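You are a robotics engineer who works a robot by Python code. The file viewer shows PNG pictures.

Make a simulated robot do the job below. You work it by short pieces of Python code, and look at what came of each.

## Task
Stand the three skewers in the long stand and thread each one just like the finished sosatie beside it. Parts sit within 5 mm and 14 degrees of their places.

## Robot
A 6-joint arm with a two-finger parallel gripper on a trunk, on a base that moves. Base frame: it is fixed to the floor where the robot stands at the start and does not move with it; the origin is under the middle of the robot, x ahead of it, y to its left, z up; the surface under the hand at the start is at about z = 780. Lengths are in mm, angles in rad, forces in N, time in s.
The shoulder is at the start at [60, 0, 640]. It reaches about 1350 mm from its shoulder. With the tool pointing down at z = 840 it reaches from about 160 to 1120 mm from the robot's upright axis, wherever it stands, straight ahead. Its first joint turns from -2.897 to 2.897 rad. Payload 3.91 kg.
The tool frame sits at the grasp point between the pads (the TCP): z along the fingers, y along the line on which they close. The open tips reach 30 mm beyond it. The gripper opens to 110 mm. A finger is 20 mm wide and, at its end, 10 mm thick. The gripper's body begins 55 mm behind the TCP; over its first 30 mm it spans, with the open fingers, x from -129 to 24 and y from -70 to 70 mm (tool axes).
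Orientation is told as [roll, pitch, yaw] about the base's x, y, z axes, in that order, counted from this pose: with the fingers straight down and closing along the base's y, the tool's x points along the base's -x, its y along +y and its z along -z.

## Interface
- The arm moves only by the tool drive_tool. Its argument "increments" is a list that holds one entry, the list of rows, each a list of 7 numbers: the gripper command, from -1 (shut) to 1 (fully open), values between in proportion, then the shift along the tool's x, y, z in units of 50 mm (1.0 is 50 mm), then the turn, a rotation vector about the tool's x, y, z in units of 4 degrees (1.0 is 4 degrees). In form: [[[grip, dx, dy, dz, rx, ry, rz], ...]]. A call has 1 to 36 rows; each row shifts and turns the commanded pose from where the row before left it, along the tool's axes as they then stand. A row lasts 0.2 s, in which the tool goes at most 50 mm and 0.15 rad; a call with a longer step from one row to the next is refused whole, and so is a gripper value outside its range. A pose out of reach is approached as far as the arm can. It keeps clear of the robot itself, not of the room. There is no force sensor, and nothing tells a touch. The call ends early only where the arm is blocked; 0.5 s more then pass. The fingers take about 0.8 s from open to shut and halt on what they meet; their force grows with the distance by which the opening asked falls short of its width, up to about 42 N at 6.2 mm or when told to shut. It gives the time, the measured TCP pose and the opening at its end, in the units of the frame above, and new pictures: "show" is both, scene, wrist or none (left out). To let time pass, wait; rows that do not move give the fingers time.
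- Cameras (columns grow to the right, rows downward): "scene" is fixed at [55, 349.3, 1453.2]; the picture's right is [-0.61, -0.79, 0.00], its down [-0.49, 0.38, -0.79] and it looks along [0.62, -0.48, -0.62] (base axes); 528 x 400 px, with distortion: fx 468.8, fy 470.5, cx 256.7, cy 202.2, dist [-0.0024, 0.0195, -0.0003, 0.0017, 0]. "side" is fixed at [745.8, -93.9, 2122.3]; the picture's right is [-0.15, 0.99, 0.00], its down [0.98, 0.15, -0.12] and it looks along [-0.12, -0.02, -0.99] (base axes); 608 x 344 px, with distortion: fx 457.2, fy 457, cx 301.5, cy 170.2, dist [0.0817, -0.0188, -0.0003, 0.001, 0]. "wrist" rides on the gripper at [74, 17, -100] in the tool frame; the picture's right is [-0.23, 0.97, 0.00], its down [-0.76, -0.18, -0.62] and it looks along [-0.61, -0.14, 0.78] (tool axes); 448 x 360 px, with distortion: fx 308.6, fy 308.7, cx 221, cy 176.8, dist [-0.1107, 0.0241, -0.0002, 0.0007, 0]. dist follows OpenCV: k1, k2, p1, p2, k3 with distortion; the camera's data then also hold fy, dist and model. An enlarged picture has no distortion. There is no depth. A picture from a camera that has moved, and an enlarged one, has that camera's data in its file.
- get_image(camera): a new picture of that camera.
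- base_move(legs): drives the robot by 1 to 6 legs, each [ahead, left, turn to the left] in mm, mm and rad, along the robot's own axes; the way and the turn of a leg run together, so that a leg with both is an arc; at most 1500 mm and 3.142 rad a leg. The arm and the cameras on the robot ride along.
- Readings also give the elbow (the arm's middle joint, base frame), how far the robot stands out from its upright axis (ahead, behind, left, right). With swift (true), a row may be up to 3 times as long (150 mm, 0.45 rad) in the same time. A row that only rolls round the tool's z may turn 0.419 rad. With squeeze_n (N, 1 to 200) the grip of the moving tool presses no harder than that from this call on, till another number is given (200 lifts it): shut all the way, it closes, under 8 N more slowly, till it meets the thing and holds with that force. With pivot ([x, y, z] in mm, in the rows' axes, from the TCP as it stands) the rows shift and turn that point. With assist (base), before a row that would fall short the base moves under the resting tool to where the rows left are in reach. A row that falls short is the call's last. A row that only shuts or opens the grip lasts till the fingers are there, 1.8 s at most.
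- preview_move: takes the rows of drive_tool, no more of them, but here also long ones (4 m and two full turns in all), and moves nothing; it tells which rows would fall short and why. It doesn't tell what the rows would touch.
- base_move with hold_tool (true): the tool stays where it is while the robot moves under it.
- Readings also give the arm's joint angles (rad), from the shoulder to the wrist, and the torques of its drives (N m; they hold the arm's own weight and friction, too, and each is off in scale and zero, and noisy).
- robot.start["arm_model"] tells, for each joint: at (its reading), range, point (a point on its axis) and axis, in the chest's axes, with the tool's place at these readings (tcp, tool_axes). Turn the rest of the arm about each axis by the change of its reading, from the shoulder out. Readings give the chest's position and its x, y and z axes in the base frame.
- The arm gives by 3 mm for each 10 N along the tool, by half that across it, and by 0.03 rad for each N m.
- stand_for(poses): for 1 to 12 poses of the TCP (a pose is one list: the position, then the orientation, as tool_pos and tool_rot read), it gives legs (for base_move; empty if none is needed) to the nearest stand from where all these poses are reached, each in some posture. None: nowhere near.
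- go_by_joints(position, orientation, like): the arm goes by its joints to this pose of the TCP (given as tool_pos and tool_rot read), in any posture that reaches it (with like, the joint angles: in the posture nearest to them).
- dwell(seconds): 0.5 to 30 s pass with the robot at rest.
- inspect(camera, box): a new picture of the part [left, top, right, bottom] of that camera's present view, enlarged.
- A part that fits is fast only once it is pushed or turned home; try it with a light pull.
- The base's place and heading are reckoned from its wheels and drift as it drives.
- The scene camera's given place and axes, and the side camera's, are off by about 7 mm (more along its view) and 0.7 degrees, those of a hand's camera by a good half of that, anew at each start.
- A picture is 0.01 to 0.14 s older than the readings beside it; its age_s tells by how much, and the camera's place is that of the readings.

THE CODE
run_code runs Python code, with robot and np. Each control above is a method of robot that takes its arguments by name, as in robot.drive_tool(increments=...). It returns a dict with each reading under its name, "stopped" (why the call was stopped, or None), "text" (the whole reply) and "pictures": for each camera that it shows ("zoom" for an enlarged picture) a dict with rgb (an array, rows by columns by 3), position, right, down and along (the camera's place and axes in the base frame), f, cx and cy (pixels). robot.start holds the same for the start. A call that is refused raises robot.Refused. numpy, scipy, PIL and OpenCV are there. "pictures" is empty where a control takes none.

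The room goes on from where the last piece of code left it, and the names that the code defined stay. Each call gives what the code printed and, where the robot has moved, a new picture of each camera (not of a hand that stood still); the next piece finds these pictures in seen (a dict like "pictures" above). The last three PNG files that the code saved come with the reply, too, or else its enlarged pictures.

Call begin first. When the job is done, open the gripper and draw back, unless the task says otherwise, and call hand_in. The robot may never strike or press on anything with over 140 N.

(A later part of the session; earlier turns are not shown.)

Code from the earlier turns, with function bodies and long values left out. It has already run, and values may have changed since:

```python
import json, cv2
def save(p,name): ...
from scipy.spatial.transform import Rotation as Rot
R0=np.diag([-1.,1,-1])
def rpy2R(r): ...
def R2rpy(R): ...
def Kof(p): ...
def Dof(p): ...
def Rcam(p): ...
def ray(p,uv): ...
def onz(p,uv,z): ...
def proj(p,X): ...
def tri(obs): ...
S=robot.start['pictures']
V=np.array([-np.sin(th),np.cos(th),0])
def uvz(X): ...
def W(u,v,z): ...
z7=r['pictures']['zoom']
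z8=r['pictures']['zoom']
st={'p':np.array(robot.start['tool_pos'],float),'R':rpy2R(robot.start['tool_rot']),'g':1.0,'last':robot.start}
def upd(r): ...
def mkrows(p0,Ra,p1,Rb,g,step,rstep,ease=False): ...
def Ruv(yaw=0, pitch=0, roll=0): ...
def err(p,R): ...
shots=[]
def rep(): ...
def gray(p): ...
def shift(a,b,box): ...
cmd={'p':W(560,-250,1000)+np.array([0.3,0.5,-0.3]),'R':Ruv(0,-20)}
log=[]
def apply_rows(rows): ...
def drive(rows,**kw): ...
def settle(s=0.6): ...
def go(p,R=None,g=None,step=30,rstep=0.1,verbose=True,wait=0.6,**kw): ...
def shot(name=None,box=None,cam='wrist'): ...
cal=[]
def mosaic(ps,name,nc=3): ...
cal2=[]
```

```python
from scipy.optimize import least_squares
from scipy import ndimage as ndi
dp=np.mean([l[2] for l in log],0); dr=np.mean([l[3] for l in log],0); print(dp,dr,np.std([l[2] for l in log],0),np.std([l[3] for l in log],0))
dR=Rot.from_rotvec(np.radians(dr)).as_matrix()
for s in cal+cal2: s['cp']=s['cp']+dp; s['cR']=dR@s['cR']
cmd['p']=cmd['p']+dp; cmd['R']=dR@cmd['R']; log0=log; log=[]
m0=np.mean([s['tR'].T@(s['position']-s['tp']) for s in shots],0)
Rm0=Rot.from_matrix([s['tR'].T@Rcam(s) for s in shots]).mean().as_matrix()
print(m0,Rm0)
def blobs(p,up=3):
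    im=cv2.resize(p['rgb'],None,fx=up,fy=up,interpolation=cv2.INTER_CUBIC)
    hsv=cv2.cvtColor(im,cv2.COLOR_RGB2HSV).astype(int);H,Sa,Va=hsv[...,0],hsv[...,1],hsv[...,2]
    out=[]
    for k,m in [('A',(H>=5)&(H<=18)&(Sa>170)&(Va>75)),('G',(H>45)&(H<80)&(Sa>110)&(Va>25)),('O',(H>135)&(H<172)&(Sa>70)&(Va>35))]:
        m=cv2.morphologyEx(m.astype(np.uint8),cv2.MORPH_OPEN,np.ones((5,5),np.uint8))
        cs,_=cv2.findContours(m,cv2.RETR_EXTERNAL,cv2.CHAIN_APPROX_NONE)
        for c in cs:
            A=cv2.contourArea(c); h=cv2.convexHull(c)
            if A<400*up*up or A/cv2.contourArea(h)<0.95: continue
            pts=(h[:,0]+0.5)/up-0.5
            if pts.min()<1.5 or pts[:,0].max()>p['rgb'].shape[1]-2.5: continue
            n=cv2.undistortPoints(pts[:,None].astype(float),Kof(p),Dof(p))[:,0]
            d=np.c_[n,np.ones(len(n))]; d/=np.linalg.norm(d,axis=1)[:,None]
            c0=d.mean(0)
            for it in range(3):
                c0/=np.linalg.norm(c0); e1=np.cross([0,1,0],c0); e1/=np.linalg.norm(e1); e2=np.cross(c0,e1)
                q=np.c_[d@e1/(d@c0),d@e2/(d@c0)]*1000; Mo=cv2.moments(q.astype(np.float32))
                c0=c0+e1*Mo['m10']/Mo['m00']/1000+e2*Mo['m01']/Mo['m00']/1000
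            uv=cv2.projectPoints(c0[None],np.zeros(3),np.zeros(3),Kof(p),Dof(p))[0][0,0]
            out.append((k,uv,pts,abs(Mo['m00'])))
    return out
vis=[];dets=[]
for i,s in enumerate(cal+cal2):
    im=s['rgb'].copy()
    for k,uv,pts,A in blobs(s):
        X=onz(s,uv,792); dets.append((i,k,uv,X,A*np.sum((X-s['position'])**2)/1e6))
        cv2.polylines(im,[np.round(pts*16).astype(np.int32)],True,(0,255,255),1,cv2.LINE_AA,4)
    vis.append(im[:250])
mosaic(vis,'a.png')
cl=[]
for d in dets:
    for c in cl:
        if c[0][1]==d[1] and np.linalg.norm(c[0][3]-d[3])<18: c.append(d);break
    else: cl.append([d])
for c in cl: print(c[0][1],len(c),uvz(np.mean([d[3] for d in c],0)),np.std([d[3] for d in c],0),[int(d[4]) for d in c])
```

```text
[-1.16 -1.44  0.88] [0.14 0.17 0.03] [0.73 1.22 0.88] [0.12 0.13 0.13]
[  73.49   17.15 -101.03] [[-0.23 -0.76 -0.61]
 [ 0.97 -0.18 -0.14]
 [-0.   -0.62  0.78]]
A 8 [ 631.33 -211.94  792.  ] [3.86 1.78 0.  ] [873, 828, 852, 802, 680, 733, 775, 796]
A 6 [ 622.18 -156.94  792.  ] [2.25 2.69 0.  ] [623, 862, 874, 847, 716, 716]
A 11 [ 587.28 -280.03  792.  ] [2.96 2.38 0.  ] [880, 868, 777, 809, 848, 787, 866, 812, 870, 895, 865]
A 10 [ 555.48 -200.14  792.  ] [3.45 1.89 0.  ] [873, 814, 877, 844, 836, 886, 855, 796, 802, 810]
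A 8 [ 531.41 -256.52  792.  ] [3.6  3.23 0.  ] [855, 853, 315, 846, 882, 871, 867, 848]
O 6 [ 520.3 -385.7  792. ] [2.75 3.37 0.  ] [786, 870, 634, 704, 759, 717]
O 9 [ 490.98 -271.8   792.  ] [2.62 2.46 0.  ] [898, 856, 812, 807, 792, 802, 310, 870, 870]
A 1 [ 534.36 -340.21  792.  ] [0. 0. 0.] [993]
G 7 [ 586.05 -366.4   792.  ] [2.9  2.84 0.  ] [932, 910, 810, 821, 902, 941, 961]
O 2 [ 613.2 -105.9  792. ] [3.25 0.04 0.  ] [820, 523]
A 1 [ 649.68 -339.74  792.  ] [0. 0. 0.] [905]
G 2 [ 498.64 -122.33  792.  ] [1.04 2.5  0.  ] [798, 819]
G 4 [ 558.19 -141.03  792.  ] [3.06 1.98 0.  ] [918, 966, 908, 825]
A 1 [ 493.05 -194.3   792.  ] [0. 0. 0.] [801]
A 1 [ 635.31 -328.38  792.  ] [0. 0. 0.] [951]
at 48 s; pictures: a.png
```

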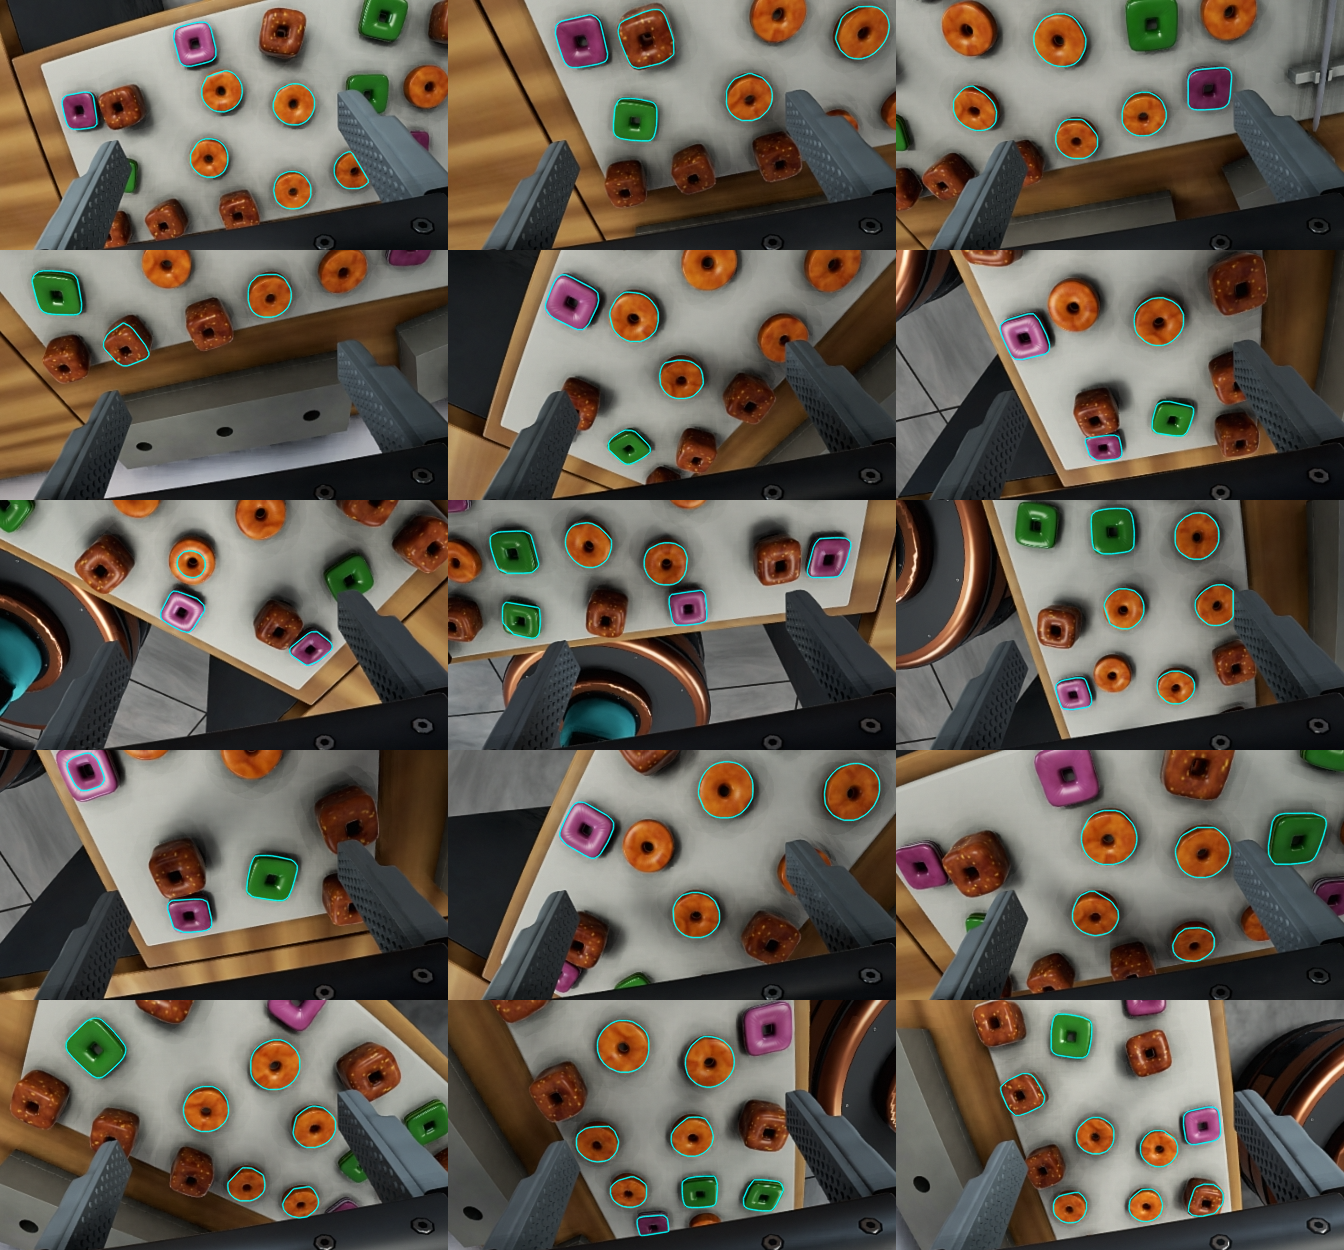

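```python
def cent(p,pts):
    n=cv2.undistortPoints(pts[:,None].astype(float),Kof(p),Dof(p))[:,0]
    d=np.c_[n,np.ones(len(n))]; d/=np.linalg.norm(d,axis=1)[:,None]
    c0=d.mean(0)
    for it in range(3):
        c0/=np.linalg.norm(c0); e1=np.cross([0,1,0],c0); e1/=np.linalg.norm(e1); e2=np.cross(c0,e1)
        q=np.c_[d@e1/(d@c0),d@e2/(d@c0)]*1000; Mo=cv2.moments(q.astype(np.float32))
        c0=c0+e1*Mo['m10']/Mo['m00']/1000+e2*Mo['m01']/Mo['m00']/1000
    return cv2.projectPoints(c0[None],np.zeros(3),np.zeros(3),Kof(p),Dof(p))[0][0,0],abs(Mo['m00'])
def blobs(p,up=3,amin=500):
    im=cv2.resize(p['rgb'],None,fx=up,fy=up,interpolation=cv2.INTER_CUBIC)
    hsv=cv2.cvtColor(im,cv2.COLOR_RGB2HSV).astype(int);H,Sa,Va=hsv[...,0],hsv[...,1],hsv[...,2]
    out=[]
    for k,m in [('A',((H<=20)|(H>174))&(Sa>110)&(Va>22)),('G',(H>35)&(H<85)&(Sa>100)&(Va>15)),('O',(H>135)&(H<174)&(Sa>45)&(Va>22))]:
        m=cv2.morphologyEx(m.astype(np.uint8),cv2.MORPH_OPEN,np.ones((3,3),np.uint8))
        m=cv2.morphologyEx(m,cv2.MORPH_CLOSE,np.ones((7,7),np.uint8))
        m=cv2.morphologyEx(ndi.binary_fill_holes(m).astype(np.uint8),cv2.MORPH_OPEN,cv2.getStructuringElement(cv2.MORPH_ELLIPSE,(15,15)))
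        cs,_=cv2.findContours(m,cv2.RETR_EXTERNAL,cv2.CHAIN_APPROX_NONE)
        for c in cs:
            A=cv2.contourArea(c); h=cv2.convexHull(c)
            if A<amin*up*up or A/cv2.contourArea(h)<0.95: continue
            pts=(h[:,0]+0.5)/up-0.5
            if pts.min()<1.5 or pts[:,0].max()>p['rgb'].shape[1]-2.5: continue
            uv,A=cent(p,pts); out.append((k,uv,pts,A))
    return out
gm=np.zeros((360,448),np.uint8)
cv2.fillPoly(gm,[np.array([(0,275),(10,255),(35,245),(72,178),(90,168),(102,143),(118,139),(132,168),(104,248),(448,186),(448,360),(0,360)]),np.array([(338,92),(358,88),(378,113),(400,115),(448,170),(448,200),(380,205),(337,130)])],1)
gm=cv2.dilate(gm,np.ones((3,3),np.uint8))
vis=[];dets=[]
for i,s in enumerate(cal+cal2):
    im=s['rgb'].copy()
    for k,uv,pts,A in blobs(s):
        if gm[np.round(pts[:,1]).astype(int),np.round(pts[:,0]).astype(int)].any(): continue
        X=onz(s,uv,792); dets.append((i,k,uv,X,A*np.sum((X-s['position'])**2)/1e6,pts))
        cv2.polylines(im,[np.round(pts*16).astype(np.int32)],True,(0,255,255),1,cv2.LINE_AA,4)
    vis.append(im[:250])
mosaic(vis,'a.png')
cl=[]
for d in dets:
    for c in cl:
        if c[0][1]==d[1] and np.linalg.norm(c[0][3]-d[3])<22: c.append(d);break
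    else: cl.append([d])
cl=[c for c in cl if len(c)>=3]
CS=cal+cal2
def campose(s,x,e=None):
    # tool pose estimate: blend of command, tool reading and camera reading
    Rt=Rot.from_matrix([s['cR'],s['tR'],Rcam(s)@Rm0.T]).mean().as_matrix()
    pt=(s['cp']+s['tp']+s['position']-Rt@m0)/3
    return pt,Rt
base=[campose(s,None) for s in CS]
def resid(x,sp=0.6,sr=0.0012):
    m=m0+x[:3]; Rm=Rm0@Rot.from_rotvec(x[3:6]/1000).as_matrix()
    E=x[6:6+6*len(CS)].reshape(-1,6); P=x[6+6*len(CS):].reshape(-1,3)
    out=[x[:3]/4,x[3:6]/7,(E[:,:3]/sp).ravel(),(E[:,3:]/1000/sr).ravel()]
    cams=[]
    for (pt,Rt),e in zip(base,E):
        R=Rot.from_rotvec(e[3:]/1000).as_matrix()@Rt; cams.append((pt+e[:3]+R@m,R@Rm))
    for c,X in zip(cl,P):
        for d in c:
            o,R=cams[d[0]]; q=(X-o)@R
            out.append((q[:2]/q[2]-nd[id(d)])*308.6/0.5)
    return np.concatenate(out)
nd={id(d):cv2.undistortPoints(np.array([[d[2]]]),Kof(CS[0]),Dof(CS[0]))[0,0] for c in cl for d in c}
x0=np.r_[np.zeros(6+6*len(CS)),np.concatenate([np.mean([d[3] for d in c],0) for c in cl])]
sol=least_squares(resid,x0,loss='soft_l1'); x=sol.x
cov=np.linalg.inv(sol.jac.T@sol.jac)
print('mount',x[:6],np.sqrt(np.diag(cov))[:6]); print('rms px',np.sqrt(np.mean(sol.fun[6+6*len(CS):]**2))*0.5)
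print(x[6:6+6*len(CS)].reshape(-1,6))
for c,X in zip(cl,x[6+6*len(CS):].reshape(-1,3)): print(c[0][1],len(c),uvz(X),[int(d[4]) for d in c])
```

```text
mount [ 4.51 -1.41 -4.53 -0.28 -1.11  4.15] [0.76 0.67 1.31 3.12 2.77 2.93]
rms px 0.23034848904736555
[[ 0.01  0.38 -0.44  0.18  0.01  0.11]
 [-0.3  -0.3   0.22  0.02  0.12 -0.15]
 [-0.12  0.15  0.07 -0.03  0.02  0.11]
 [ 0.14  0.39 -0.    0.17 -0.07  0.13]
 [ 0.24 -0.21  0.35 -0.13 -0.1   0.16]
 [ 0.03  0.1  -0.36  0.23  0.02  0.1 ]
 [-0.11  0.05 -0.19  0.08  0.05 -0.05]
 [ 0.15 -0.16 -0.22 -0.22 -0.1  -0.37]
 [-0.   -0.81  0.06 -0.33  0.03  0.29]
 [-0.15  0.1  -0.02 -0.    0.   -0.1 ]
 [-0.13  0.21 -0.13  0.16 -0.   -0.45]
 [-0.13 -0.    0.2  -0.24  0.1   0.49]
 [ 0.01 -0.42  0.08 -0.12 -0.   -0.18]
 [-0.02  0.08  0.14  0.07  0.05 -0.11]
 [ 0.47  0.14  0.17  0.16 -0.22 -0.03]]
A 6 [ 628.89 -214.03  795.66] [940, 931, 932, 883, 925, 913]
A 11 [ 584.83 -280.33  795.93] [950, 937, 918, 936, 951, 922, 957, 922, 928, 951, 939]
A 8 [ 524.85 -340.05  806.31] [1177, 1123, 1180, 1198, 1088, 1206, 1325, 1015]
A 8 [ 554.05 -201.42  795.92] [942, 903, 941, 953, 934, 946, 932, 917]
A 11 [ 531.24 -256.9   796.42] [945, 942, 942, 948, 964, 922, 944, 944, 925, 938, 925]
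O 6 [ 519.23 -383.37  796.86] [828, 899, 670, 762, 817, 763]
O 8 [ 490.37 -270.    795.84] [935, 895, 849, 848, 844, 843, 901, 909]
G 7 [ 583.71 -366.51  794.43] [940, 921, 851, 881, 931, 949, 971]
A 4 [ 620.53 -158.22  795.4 ] [922, 949, 926, 867]
G 3 [ 558.08 -140.86  794.14] [932, 985, 850]
at 48 s; pictures: a.png
```

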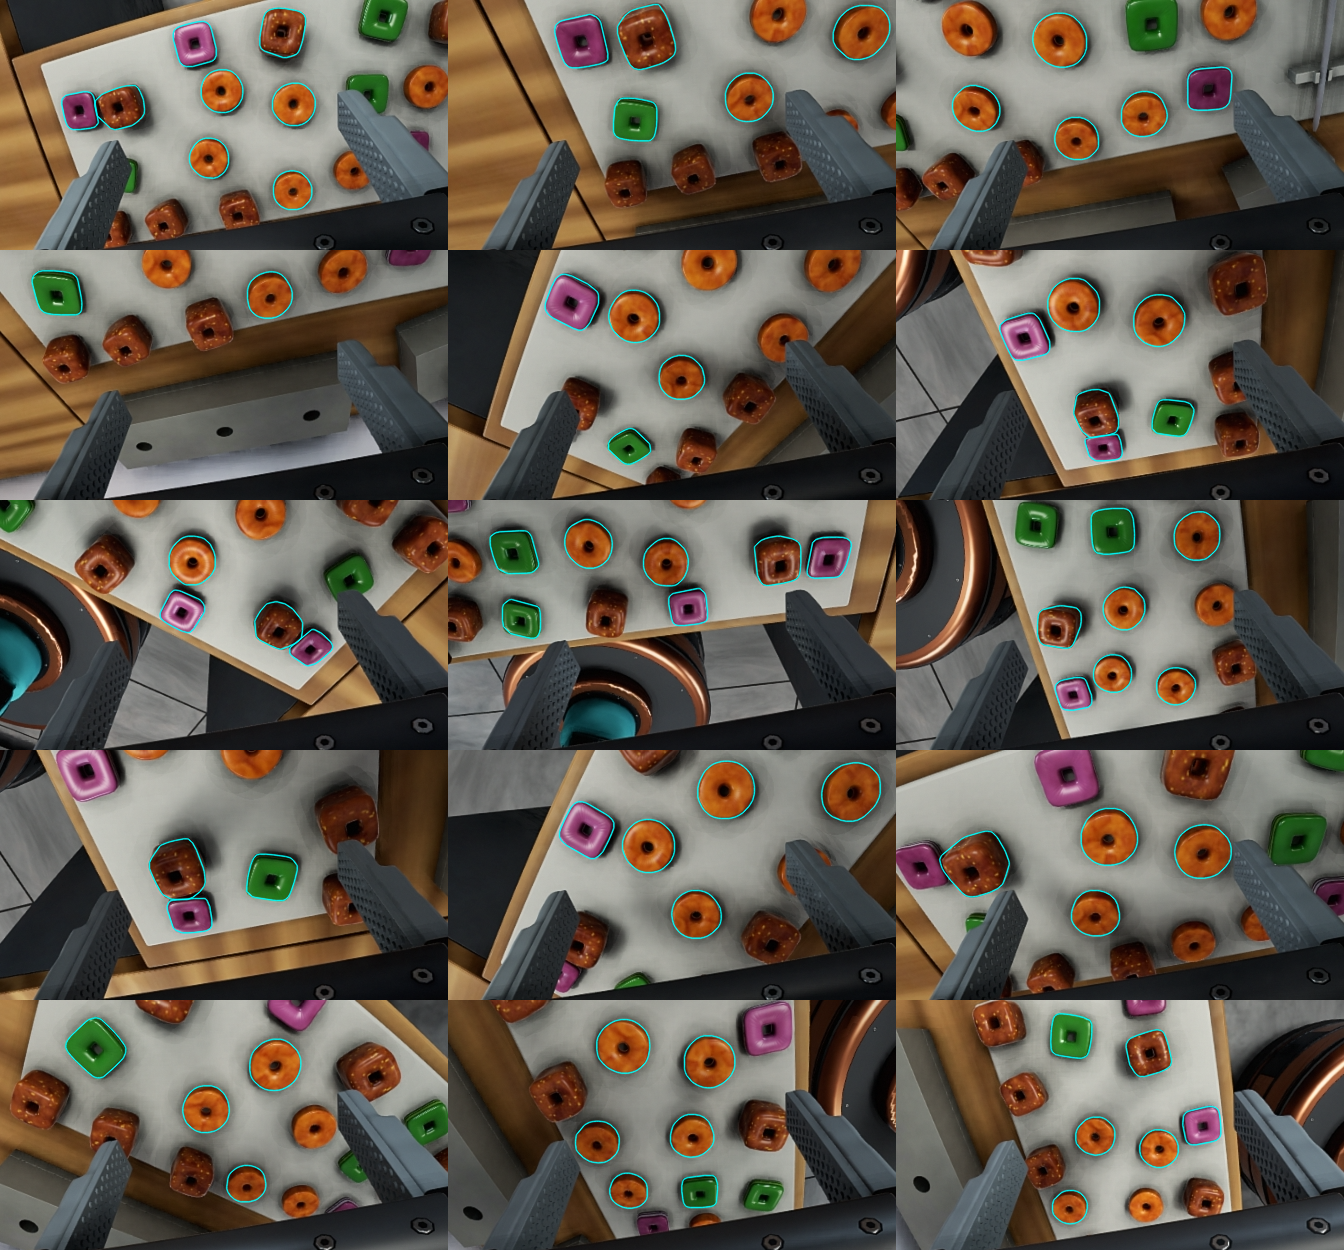

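```python
mount={'m':m0+x[:3],'R':Rm0@Rot.from_rotvec(x[3:6]/1000).as_matrix()}
def toolcam(s):
    q=dict(s); q['position']=mount['m']; q['right'],q['down'],q['along']=mount['R'].T; return q
def wc(s):
    pt,Rt=campose(s,None); q=dict(s); q['position']=pt+Rt@mount['m']; q['right'],q['down'],q['along']=(Rt@mount['R']).T; q['pt']=pt;q['Rt']=Rt; return q
def draw(im,p,X,col=(255,0,0),closed=False,sc=1):
    uv=(proj(p,X)+0.5)*sc-0.5; cv2.polylines(im,[np.round(uv*16).astype(np.int32)],closed,col,1,cv2.LINE_AA,4)
def big(p,sc=2): return cv2.resize(p['rgb'],None,fx=sc,fy=sc,interpolation=cv2.INTER_CUBIC)
zs=[shot(box=[30,120,180,270]),shot(box=[310,70,448,210])]
ims=[]
for s in zs:
    im=big(s); t=toolcam(s)
    for sg in (-1,1):
        draw(im,t,[(10,sg*55,-40),(10,sg*55,30),(-10,sg*55,30),(-10,sg*55,-40)],sc=2)
        draw(im,t,[(10,sg*55,30),(10,sg*65,30),(10,sg*65,0)],(255,255,0),sc=2)
    ims.append(im)
mosaic(ims,'a.png',2)
mosaic([big(s) for s in zs],'b.png',2)
```

```text
at 48 s; pictures: a.png, b.png
```

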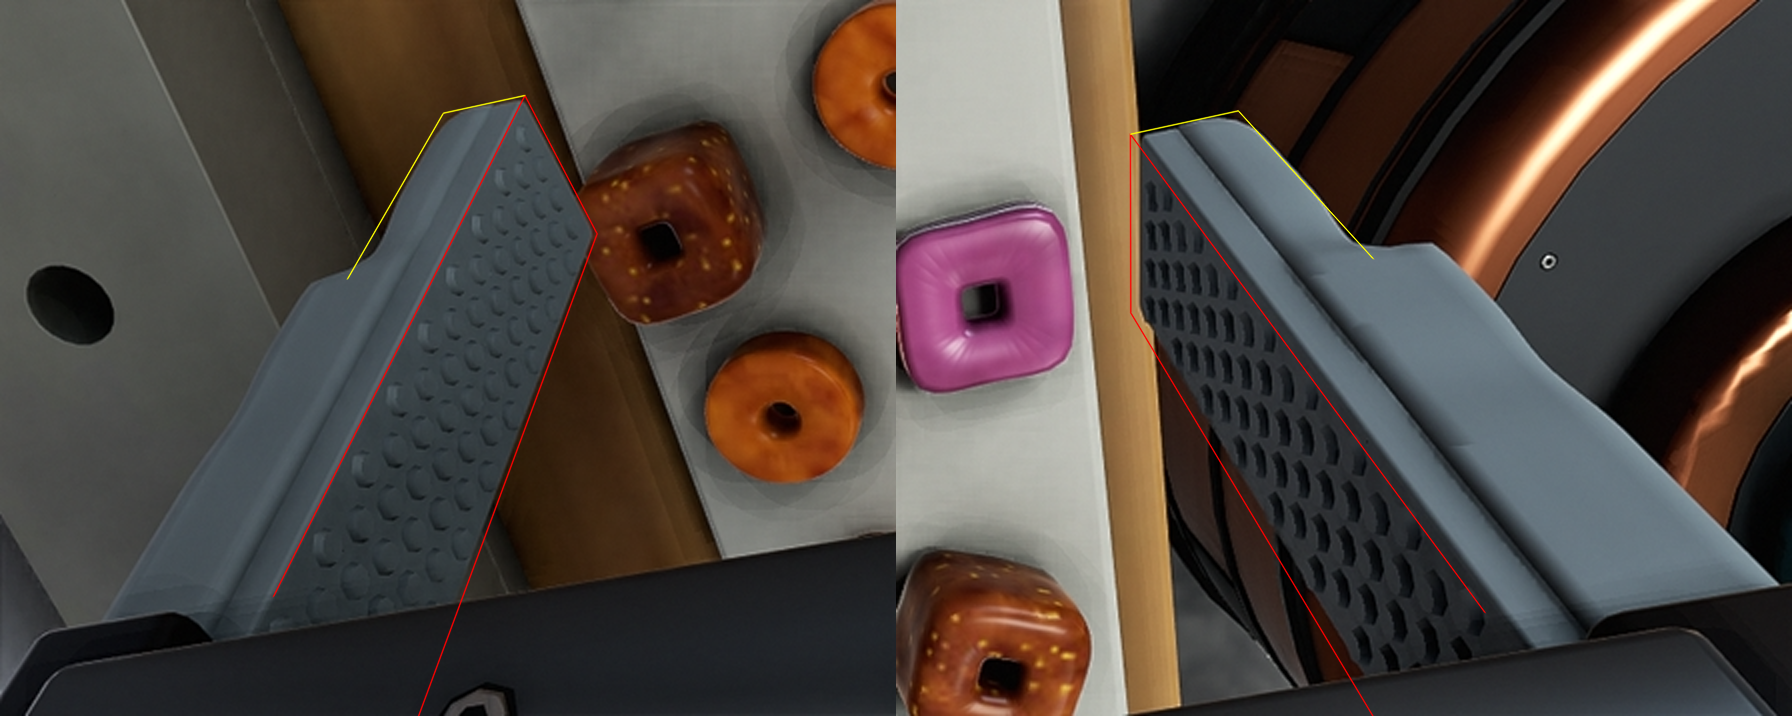

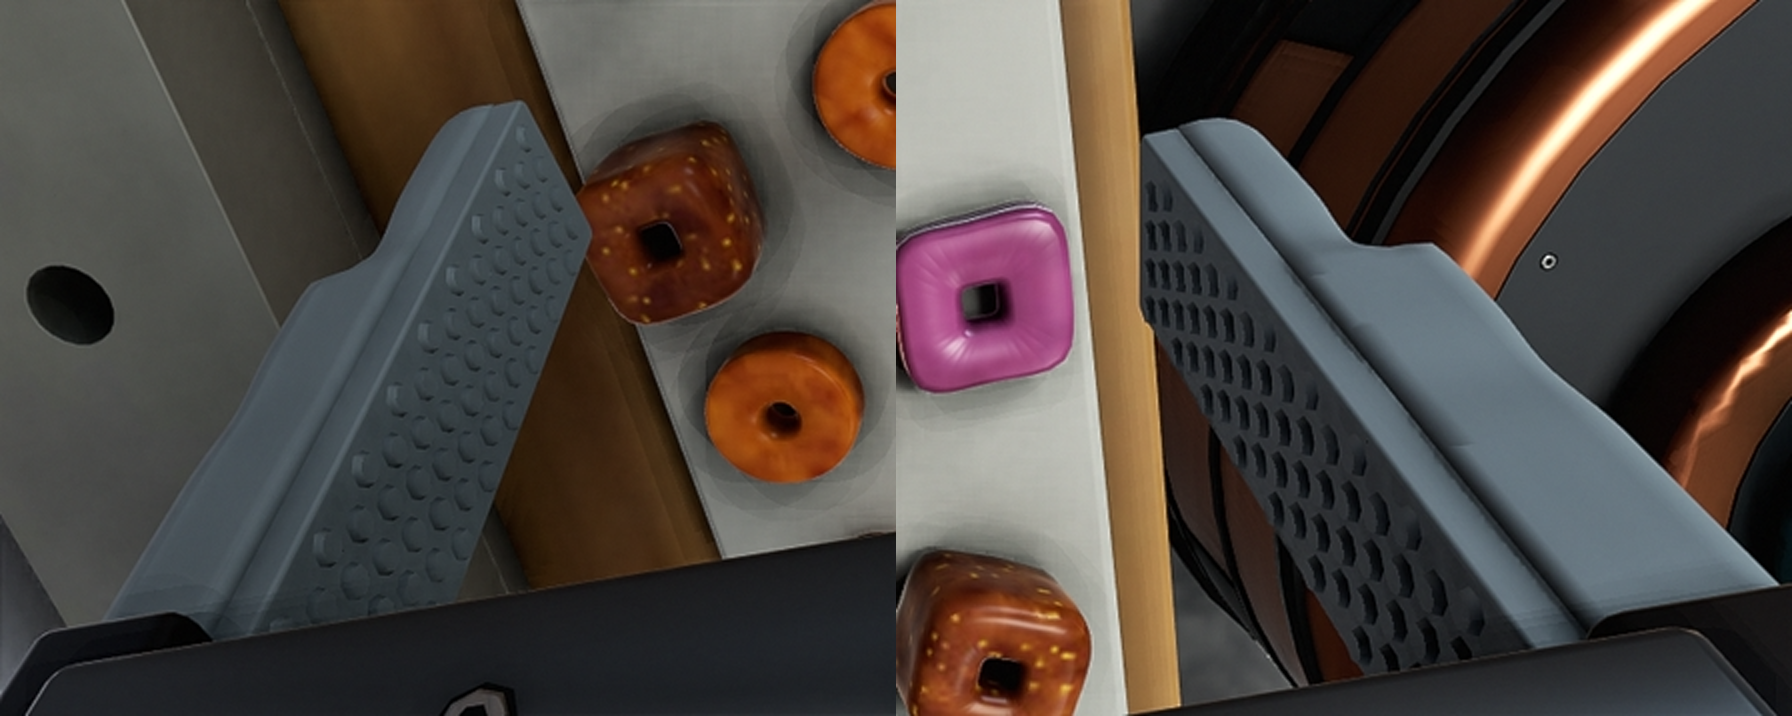

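```python
for a,b in [((15,180),(462,243)),((100,322),(424,187)),((101,335),(431,173)),((123,352),(433,153)),((146,372),(432,135))]:
    X,e=tri([(S['scene'],a),(S['side'],b)]); print(uvz(X),e)
s1=shot('a.png',[215,40,350,220],'scene'); s2=shot('b.png',[235,120,345,200],'side')
def boxdraw(im,p,pt,Rt,lo,hi,col=(255,255,0),sc=1):
    import itertools
    C=np.array(list(itertools.product(*zip(lo,hi))),float)
    for i in range(8):
        for j in range(i):
            if bin(i^j).count('1')==1: draw(im,p,pt+C[[i,j]]@Rt.T,col,sc=sc)
ims=[]
for p,pt,Rt in [(s1,st['p'],st['R']),(s2,st['p'],st['R']),(z7,np.array(robot.start['tool_pos']),R0),(z8,np.array(robot.start['tool_pos']),R0)]:
    im=p['rgb'].copy()
    boxdraw(im,p,pt,Rt,(-129,-35,-140),(-85,35,-65))
    boxdraw(im,p,pt,Rt,(-24,-60,-100),(24,60,-55),(255,0,0))
    boxdraw(im,p,pt,Rt,(65,3,-130),(105,33,-92),(255,0,255))
    for sg in (-1,1): boxdraw(im,p,pt,Rt,(-10,sg*55,-40),(10,sg*65,30),(0,255,0))
    ims.append(im)
mosaic(ims,'c.png',2)
```

```text
[ 778.9    97.57 1041.19] [4.48 4.48]
[634.47  96.02 818.36] [12.77 12.77]
[598.36 116.1  836.04] [13.31 13.31]
[541.83 121.48 848.17] [9.06 9.06]
[490.3  123.55 849.23] [7.66 7.66]
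at 48 s; pictures: a.png, b.png, c.png
```

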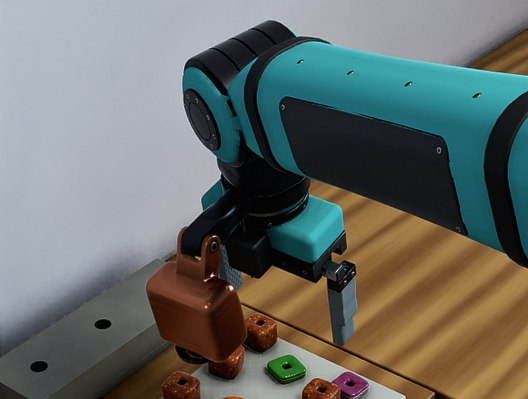

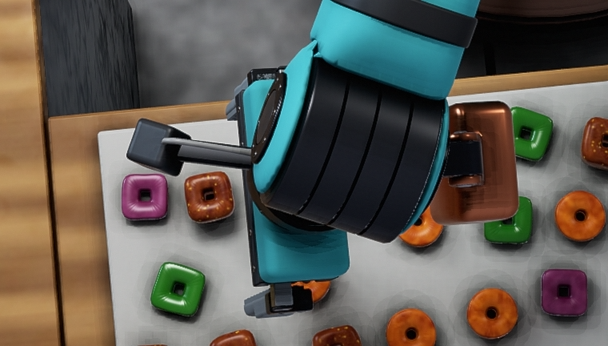

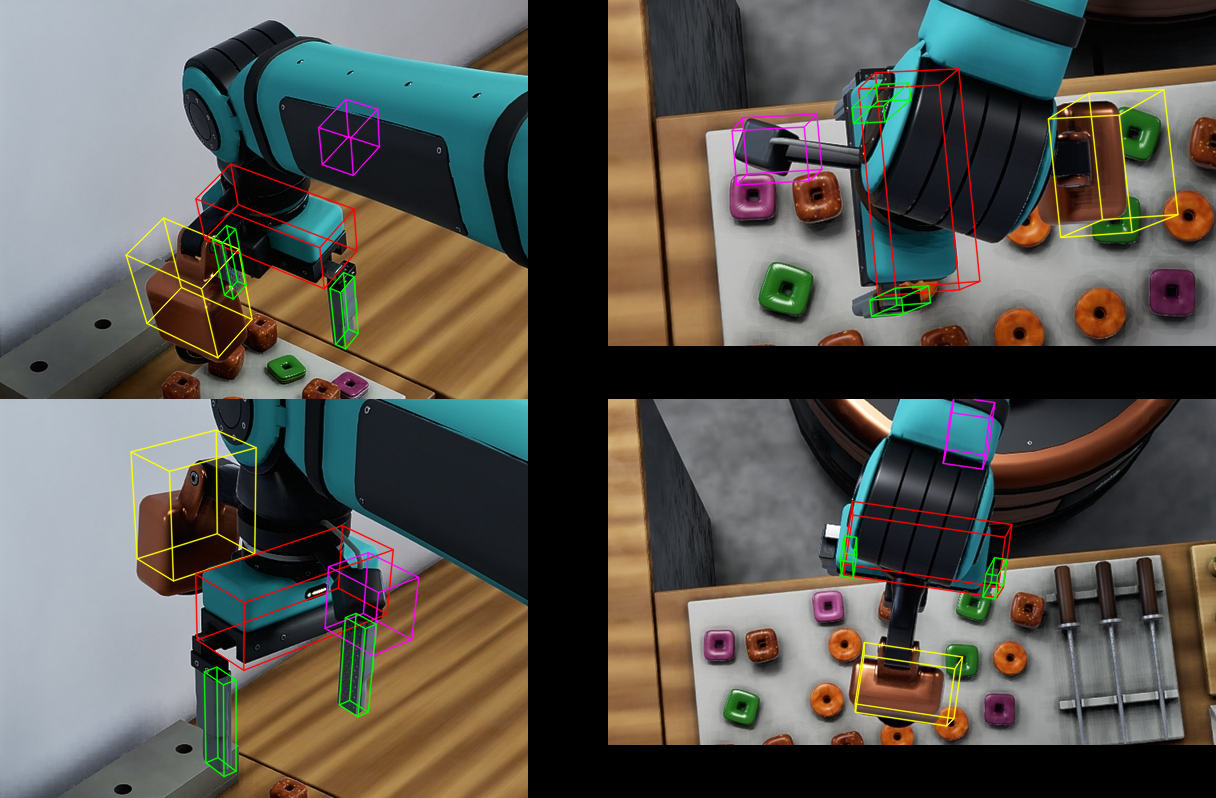

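```python
go(W(540,-250,960),Ruv(0,0))
sk=[]
for (u,v,z,yw,pt) in [(540,0,900,0,0),(520,0,920,0,-20),(540,-20,900,-60,0),(560,-30,900,-100,0)]:
    go(W(u,v,z),Ruv(yw,pt)); sk.append(shot())
mosaic([big(s) [:520] for s in sk],'a.png',2)
```

```text
t 52.5 cmd [ 540. -250.  960.] err [ 0.7   0.07 -0.7 ] [0.11 0.06 0.04] gap 110.0
t 55.5 cmd [540.  -0. 900.] err [-0.02  0.58 -0.7 ] [-0.    0.06  0.04] gap 110.0
t 57.7 cmd [520.  -0. 920.] err [-0.05 -0.81 -0.5 ] [0.16 0.05 0.15] gap 110.0
t 61.1 cmd [540. -20. 900.] err [ 1.89 -0.71 -2.1 ] [-0.14  0.12 -0.01] gap 110.0
t 63.6 cmd [560. -30. 900.] err [ 1.2  -0.88  0.  ] [-0.07  0.25  0.11] gap 110.0
at 64 s; pictures: scene, wrist, side, a.png
```

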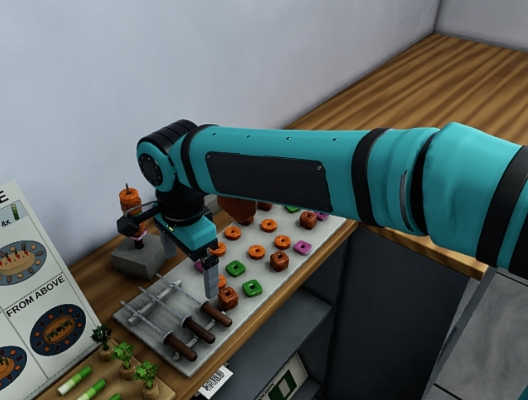

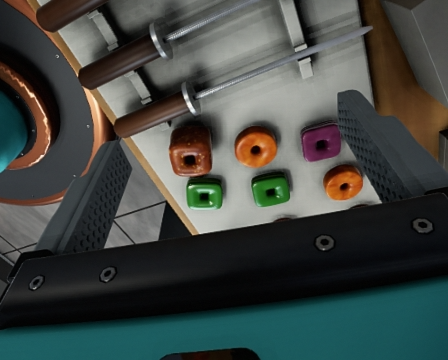

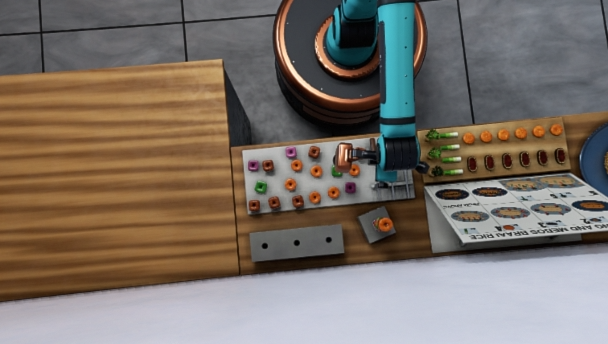

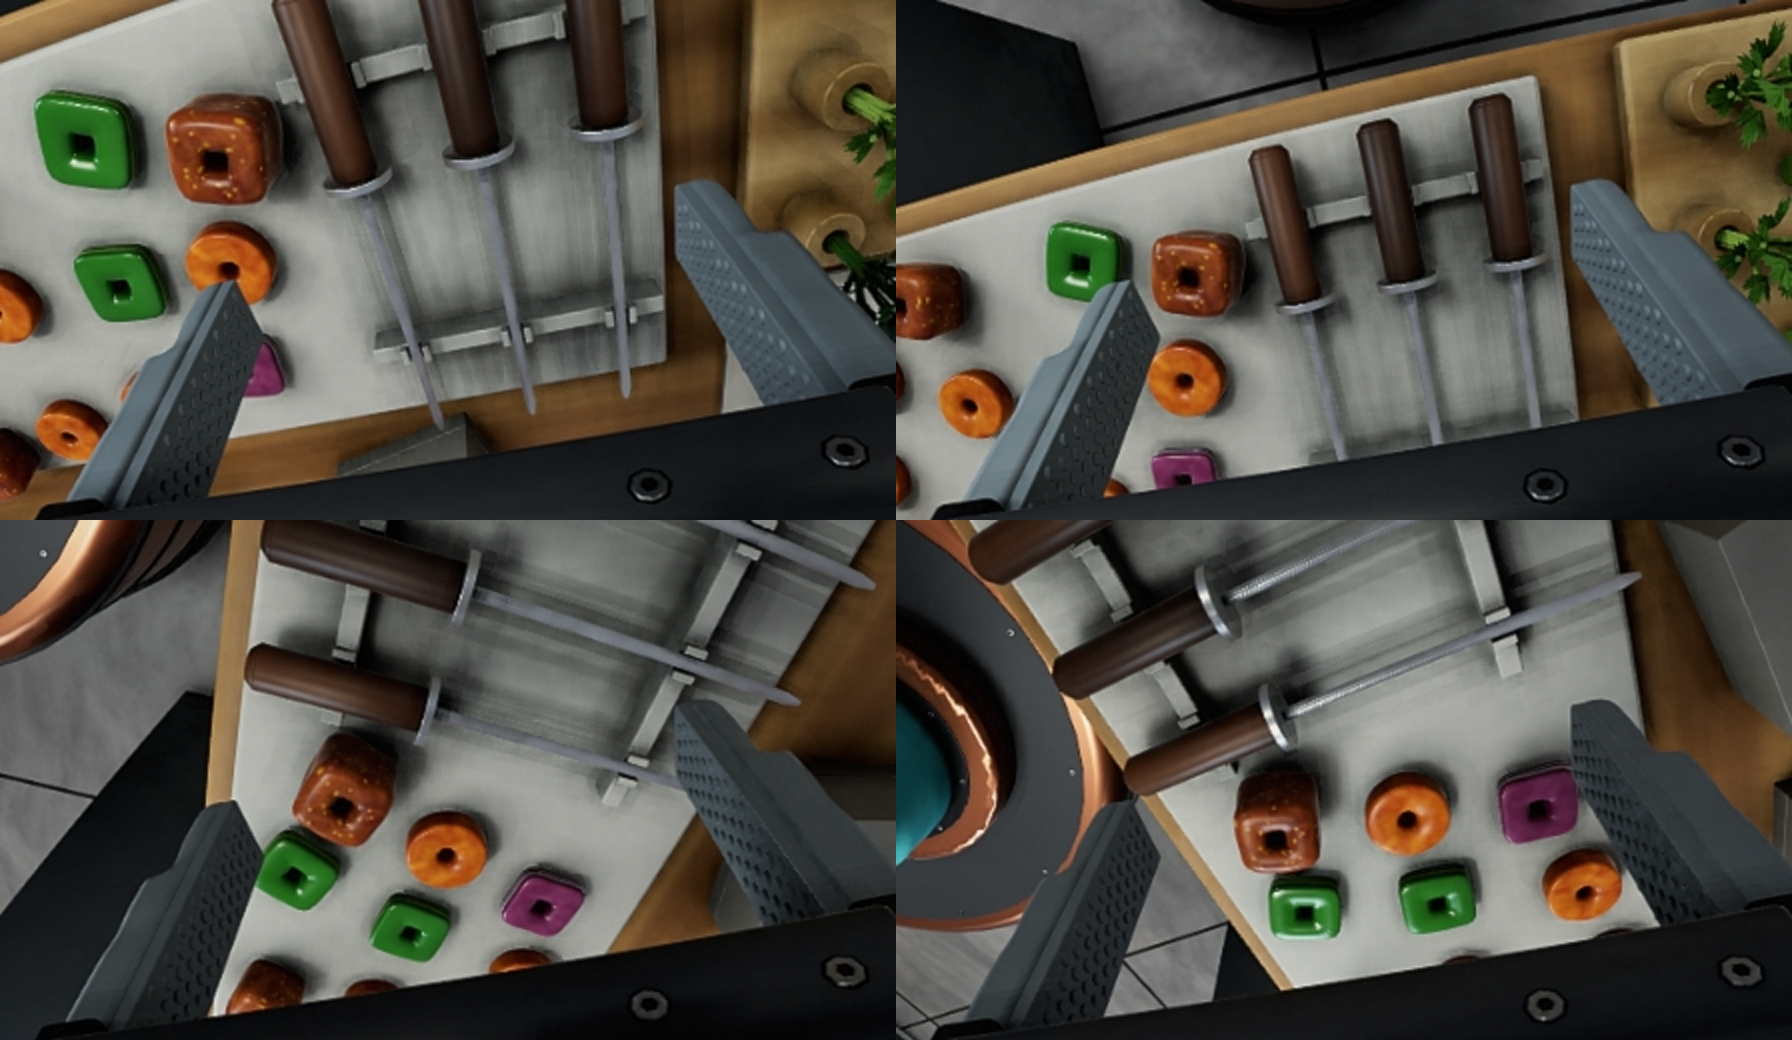

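```python
hs=[]
go(W(560,-250,930),Ruv(-60,0))
for (u,v,z,yw,pt) in [(680,-290,900,0,20),(720,-240,920,-90,0),(720,-300,930,-90,-15),(720,-330,900,-70,0)]:
    go(W(u,v,z),Ruv(yw,pt)); hs.append(shot())
mosaic([big(s) [:520] for s in hs],'a.png',2)
```

```text
t 66.7 cmd [ 560. -250.  930.] err [ 0.68 -0.38 -0.6 ] [ 0.04  0.16 -0.18] gap 110.0
t 70.1 cmd [ 680. -290.  900.] err [ 0.62  1.47 -0.2 ] [-0.27  0.29  0.11] gap 110.0
t 74.6 cmd [ 720. -240.  920.] err [-0.27 -0.36 -0.1 ] [-0.11 -0.23 -0.15] gap 110.0
t 76.3 cmd [ 720. -300.  930.] err [ 0.13 -1.16 -1.6 ] [ 0.3  -0.06 -0.16] gap 110.0
t 78.3 cmd [ 720. -330.  900.] err [ 0.52 -0.22 -0.2 ] [0.   0.   0.02] gap 110.0
at 78 s; pictures: scene, wrist, side, a.png
```

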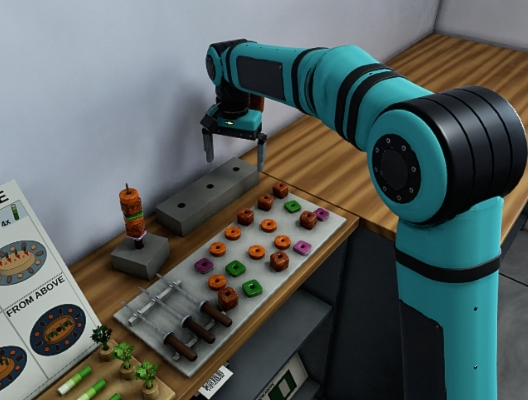

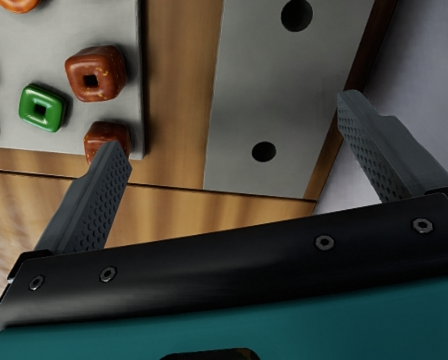

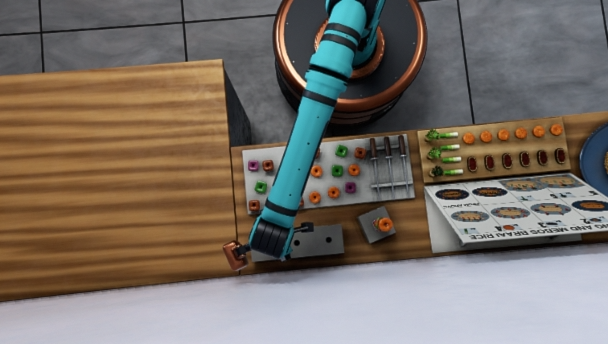

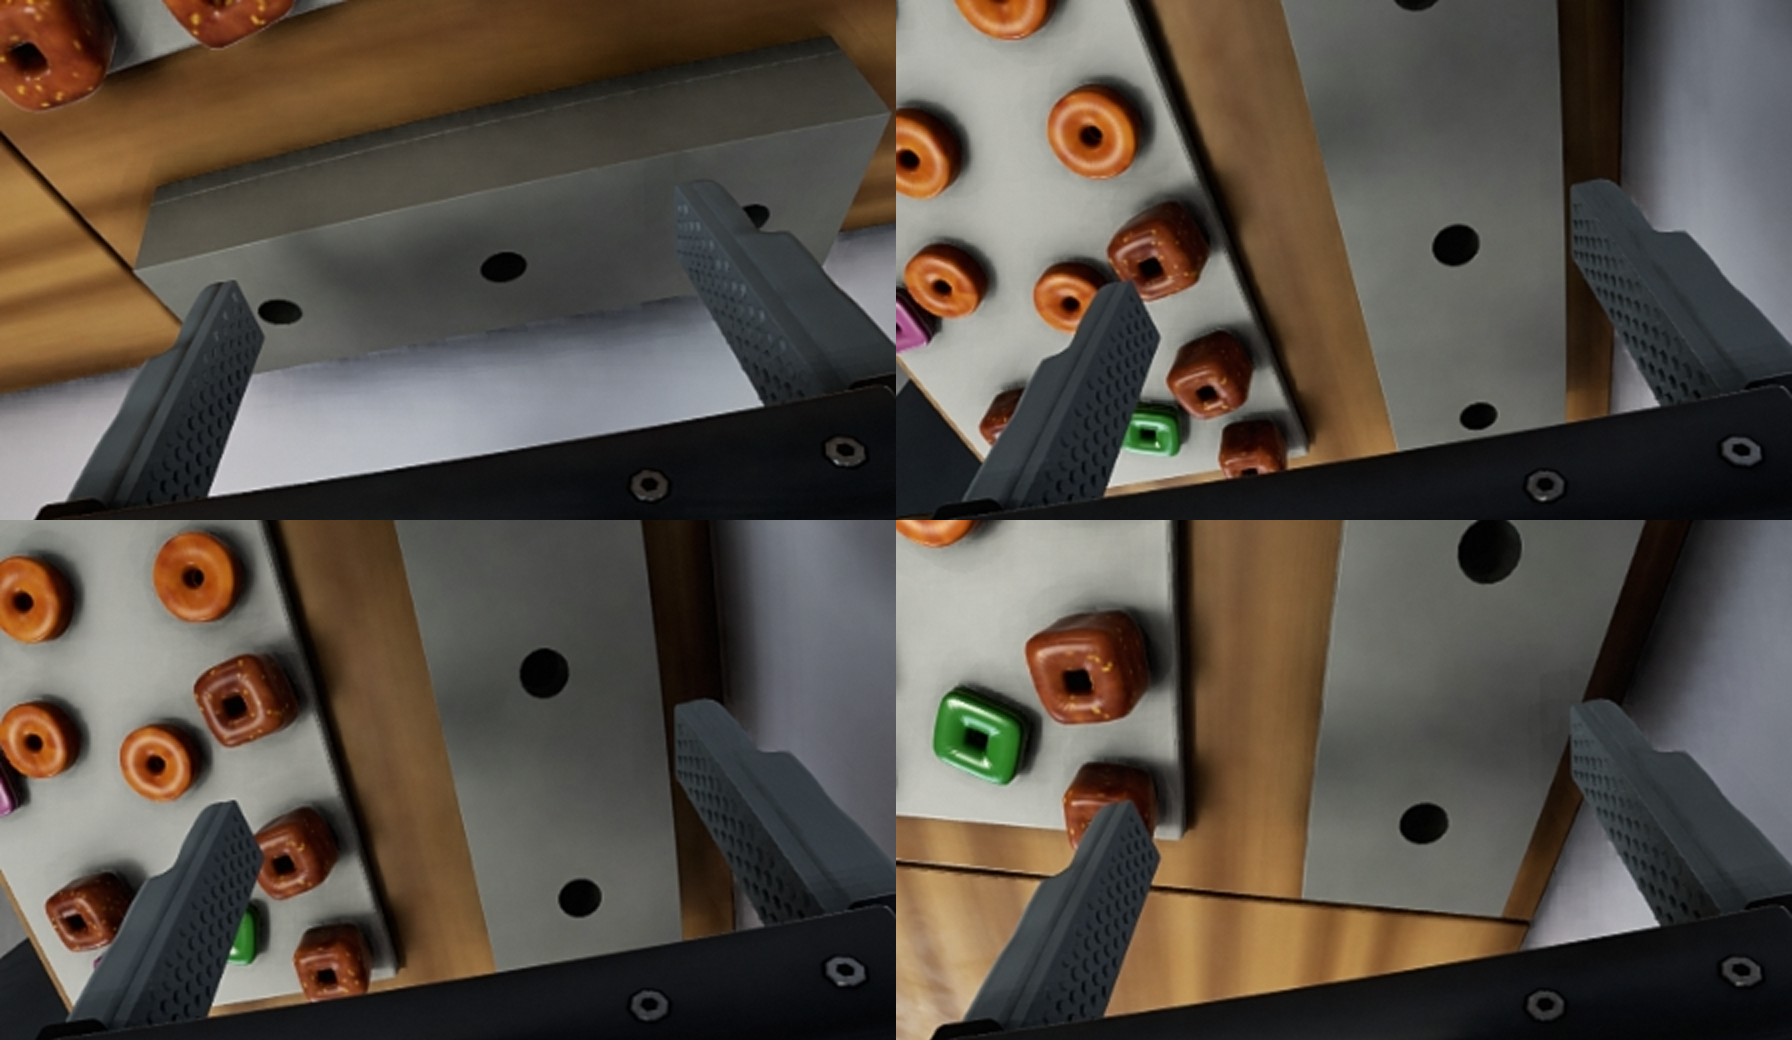

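```python
for (u,v,z,yw,pt) in [(720,-200,940,-90,-15),(700,-230,900,90,0)][:1]:
    go(W(u,v,z),Ruv(yw,pt)); hs.append(shot())
go(W(660,-230,920),Ruv(-40,0)); go(W(670,-200,900),Ruv(-20,20)); hs.append(shot())
def darkblob(p,uv,rad=22,up=4):
    g=cv2.cvtColor(p['rgb'],cv2.COLOR_RGB2GRAY).astype(np.float32)
    G=cv2.resize(g,None,fx=up,fy=up,interpolation=cv2.INTER_CUBIC)
    cx,cy=int((uv[0]+.5)*up),int((uv[1]+.5)*up); r=rad*up
    x0,y0=max(cx-r,0),max(cy-r,0); P=G[y0:cy+r,x0:cx+r]
    if P.size==0 or cy<0 or cx<0 or cy>=G.shape[0] or cx>=G.shape[1]: return None
    lo=np.percentile(P,3); hi=np.median(P); m=(P<(lo+hi)/2+2).astype(np.uint8)
    cs,_=cv2.findContours(m,cv2.RETR_EXTERNAL,cv2.CHAIN_APPROX_NONE)
    for c in cs:
        if cv2.pointPolygonTest(c,(float(cx-x0),float(cy-y0)),False)>=0:
            pts=(c[:,0]+[x0,y0]+0.5)/up-0.5
            if pts[:,1].min()<0.5 or gm[np.round(pts[:,1]).astype(int),np.round(pts[:,0]).astype(int)].any(): return None
            return pts
def onz_many(p,pts,z):
    n=cv2.undistortPoints(np.array(pts,float)[:,None],Kof(p),Dof(p))[:,0]; d=np.c_[n,np.ones(len(n))]@Rcam(p).T
    return p['position']+d*((z-p['position'][2])/d[:,2])[:,None]
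def circfit(P):
    A=np.c_[2*P[:,:2],np.ones(len(P))]; s=np.linalg.lstsq(A,(P[:,:2]**2).sum(1),rcond=None)[0]
    r=np.sqrt(s[2]+s[0]**2+s[1]**2); return s[:2],r,np.std(np.linalg.norm(P[:,:2]-s[:2],axis=1))
holes=[]
for v in (-199,-289,-379):
    obs=[]
    for s in hs+[cal[3],cal2[-1],cal2[-2]]:
        p=wc(s); uv=proj(p,W(750,v,823))[0]
        if not(0<uv[0]<448 and 0<uv[1]<250): continue
        pts=darkblob(p,uv)
        if pts is None: continue
        c,r,e=circfit(onz_many(p,pts,823))
        if e>0.5: continue
        obs.append((p,proj(p,np.r_[c,823])[0])); print(s['id'],uvz(np.r_[c,823]),round(r,2),round(e,2))
    X,e=tri(obs); print('HOLE',uvz(X),e); holes.append(X)
def P2(i,x,y): return (wc(sk[i]),((x-896*(i%2)+.5)/2-.5,(y-520*(i//2)+.5)/2-.5))
for nm,o in [('tipA',[P2(0,441,429),P2(3,1641,575)]),('tipB',[P2(0,533,414),P2(2,799,702)]),('tipC',[P2(0,626,398),P2(2,875,586)]),
             ('endA',[P2(1,1267,148),P2(2,247,663),P2(3,1132,781)]),('endB',[P2(1,1376,122),P2(2,263,537),P2(3,1060,681)]),
             ('guardA',[P2(0,358,186),P2(1,1305,306),P2(2,428,711),P2(3,1279,717)]),('guardB',[P2(0,479,157),P2(1,1408,285),P2(2,467,588),P2(3,1219,601)]),('guardC',[P2(0,606,130),P2(1,1515,265)]),
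             ('traycorner',[P2(0,667,358),(wc(sk[2]),(0,0))][:1]*1+[P2(0,667,358)][:0])]:
    if len(o)>1:
        X,e=tri(o); print(nm,uvz(X),e)
mosaic([big(s) [:520] for s in hs[-2:]],'a.png',2)
```

```text
t 80.3 cmd [ 720. -200.  940.] err [0.53 1.7  0.3 ] [-0.05  0.11 -0.17] gap 110.0
t 83.4 cmd [ 660. -230.  920.] err [ 0.69  0.45 -1.3 ] [ 0.2   0.06 -0.18] gap 110.0
t 85.5 cmd [ 670. -200.  900.] err [ 2.1   0.48 -0.4 ] [ 0.01 -0.12 -0.17] gap 110.0
Traceback (most recent call last):
  File "code15", line 35, in <module>
    X,e=tri(obs); print('HOLE',uvz(X),e); holes.append(X)
        ~~~^^^^^
  File "code2", line 24, in tri
    X=np.linalg.solve(A,b)
numpy.linalg.LinAlgError: Singular matrix
at 85 s; pictures: scene, wrist, side
```

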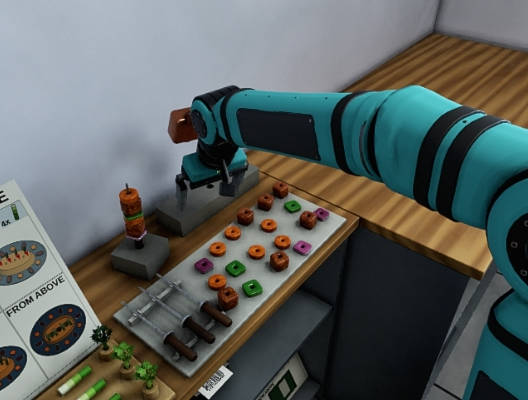

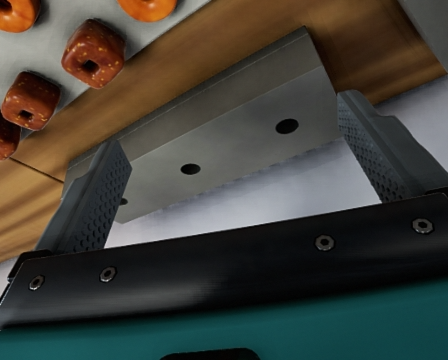

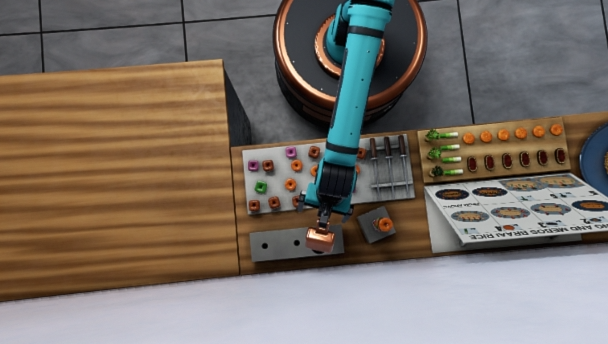

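```python
def H2(i,x,y): return (wc(hs[i]),((x-896*(i%2)+.5)/2-.5,(y-520*(i//2)+.5)/2-.5))
X2,e=tri([H2(0,503,267),H2(1,1455,245),H2(2,544,673),H2(3,1489,551)]); print(uvz(X2),e)
holes=[]
for dv in (90,0,-90):
    obs=[]
    for s in hs+[cal[3],cal2[-1],cal2[-2]]:
        p=wc(s); uv=proj(p,X2+V*dv)[0]
        if not(0<uv[0]<448 and 0<uv[1]<250): continue
        pts=darkblob(p,uv,30)
        if pts is None: continue
        c,r,e=circfit(onz_many(p,pts,X2[2]))
        if e>0.5: continue
        obs.append((p,proj(p,np.r_[c,X2[2]])[0])); print(s['id'],uvz(np.r_[c,X2[2]]),round(r,2),round(e,2))
    X,e=tri(obs); print('HOLE',uvz(X),e); holes.append(X)
def P2(i,x,y): return (wc(sk[i]),((x-896*(i%2)+.5)/2-.5,(y-520*(i//2)+.5)/2-.5))
SK={}
for nm,o in [('tipA',[P2(0,441,429),P2(3,1641,575)]),('tipB',[P2(0,533,414),P2(2,799,702)]),('tipC',[P2(0,626,398),P2(2,875,586)]),
             ('endA',[P2(1,1267,148),P2(2,247,663),P2(3,1132,781)]),('endB',[P2(1,1376,122),P2(2,263,537),P2(3,1060,681)]),
             ('guardA',[P2(0,358,186),P2(1,1305,306),P2(2,428,711),P2(3,1279,717)]),('guardB',[P2(0,479,157),P2(1,1408,285),P2(2,467,588),P2(3,1219,601)]),('guardC',[P2(0,606,130),P2(1,1515,265)])]:
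    X,e=tri(o); print(nm,uvz(X),e); SK[nm]=X
mosaic([big(s) [:520] for s in hs[-2:]],'a.png',2)
```

```text
[ 753.05 -278.24  824.18] [0.06 0.34 0.22 0.13]
43 [ 752.8  -188.32  824.18] 8.51 0.1
44 [ 752.59 -188.98  824.18] 8.42 0.12
19 [ 752.68 -188.98  824.18] 8.53 0.14
29 [ 752.85 -188.53  824.18] 8.43 0.16
HOLE [ 752.75 -188.72  824.15] [0.39 0.29 0.24 0.17]
39 [ 753.35 -278.18  824.18] 8.62 0.1
40 [ 752.89 -278.24  824.18] 8.52 0.07
41 [ 753.1  -278.51  824.18] 8.55 0.08
43 [ 752.61 -278.33  824.18] 8.48 0.09
44 [ 752.43 -278.85  824.18] 8.36 0.15
19 [ 752.46 -278.91  824.18] 8.55 0.16
30 [ 751.56 -278.49  824.18] 8.41 0.11
HOLE [ 752.72 -278.53  824.  ] [0.64 0.25 0.39 0.13 0.45 0.42 0.78]
39 [ 752.64 -368.24  824.18] 8.33 0.22
41 [ 752.7  -368.41  824.18] 8.52 0.08
42 [ 752.75 -368.25  824.18] 8.52 0.09
19 [ 752.13 -368.86  824.18] 8.5 0.15
HOLE [ 752.78 -368.66  823.83] [0.32 0.08 0.17 0.48]
tipA [660.44 -30.87 804.18] [0.09 0.09]
tipB [658.72  12.2  805.88] [0.5 0.5]
tipC [660.19  54.06 804.58] [0.45 0.45]
endA [473.99 -29.95 805.9 ] [0.26 0.28 0.44]
endB [474.23  11.96 807.66] [0.4  1.29 1.  ]
guardA [536.41 -29.43 808.14] [1.27 0.05 1.02 0.38]
guardB [536.53  12.36 807.11] [1.27 0.09 0.76 0.55]
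guardC [536.16  53.24 810.13] [0.51 0.51]
at 85 s; pictures: a.png
```

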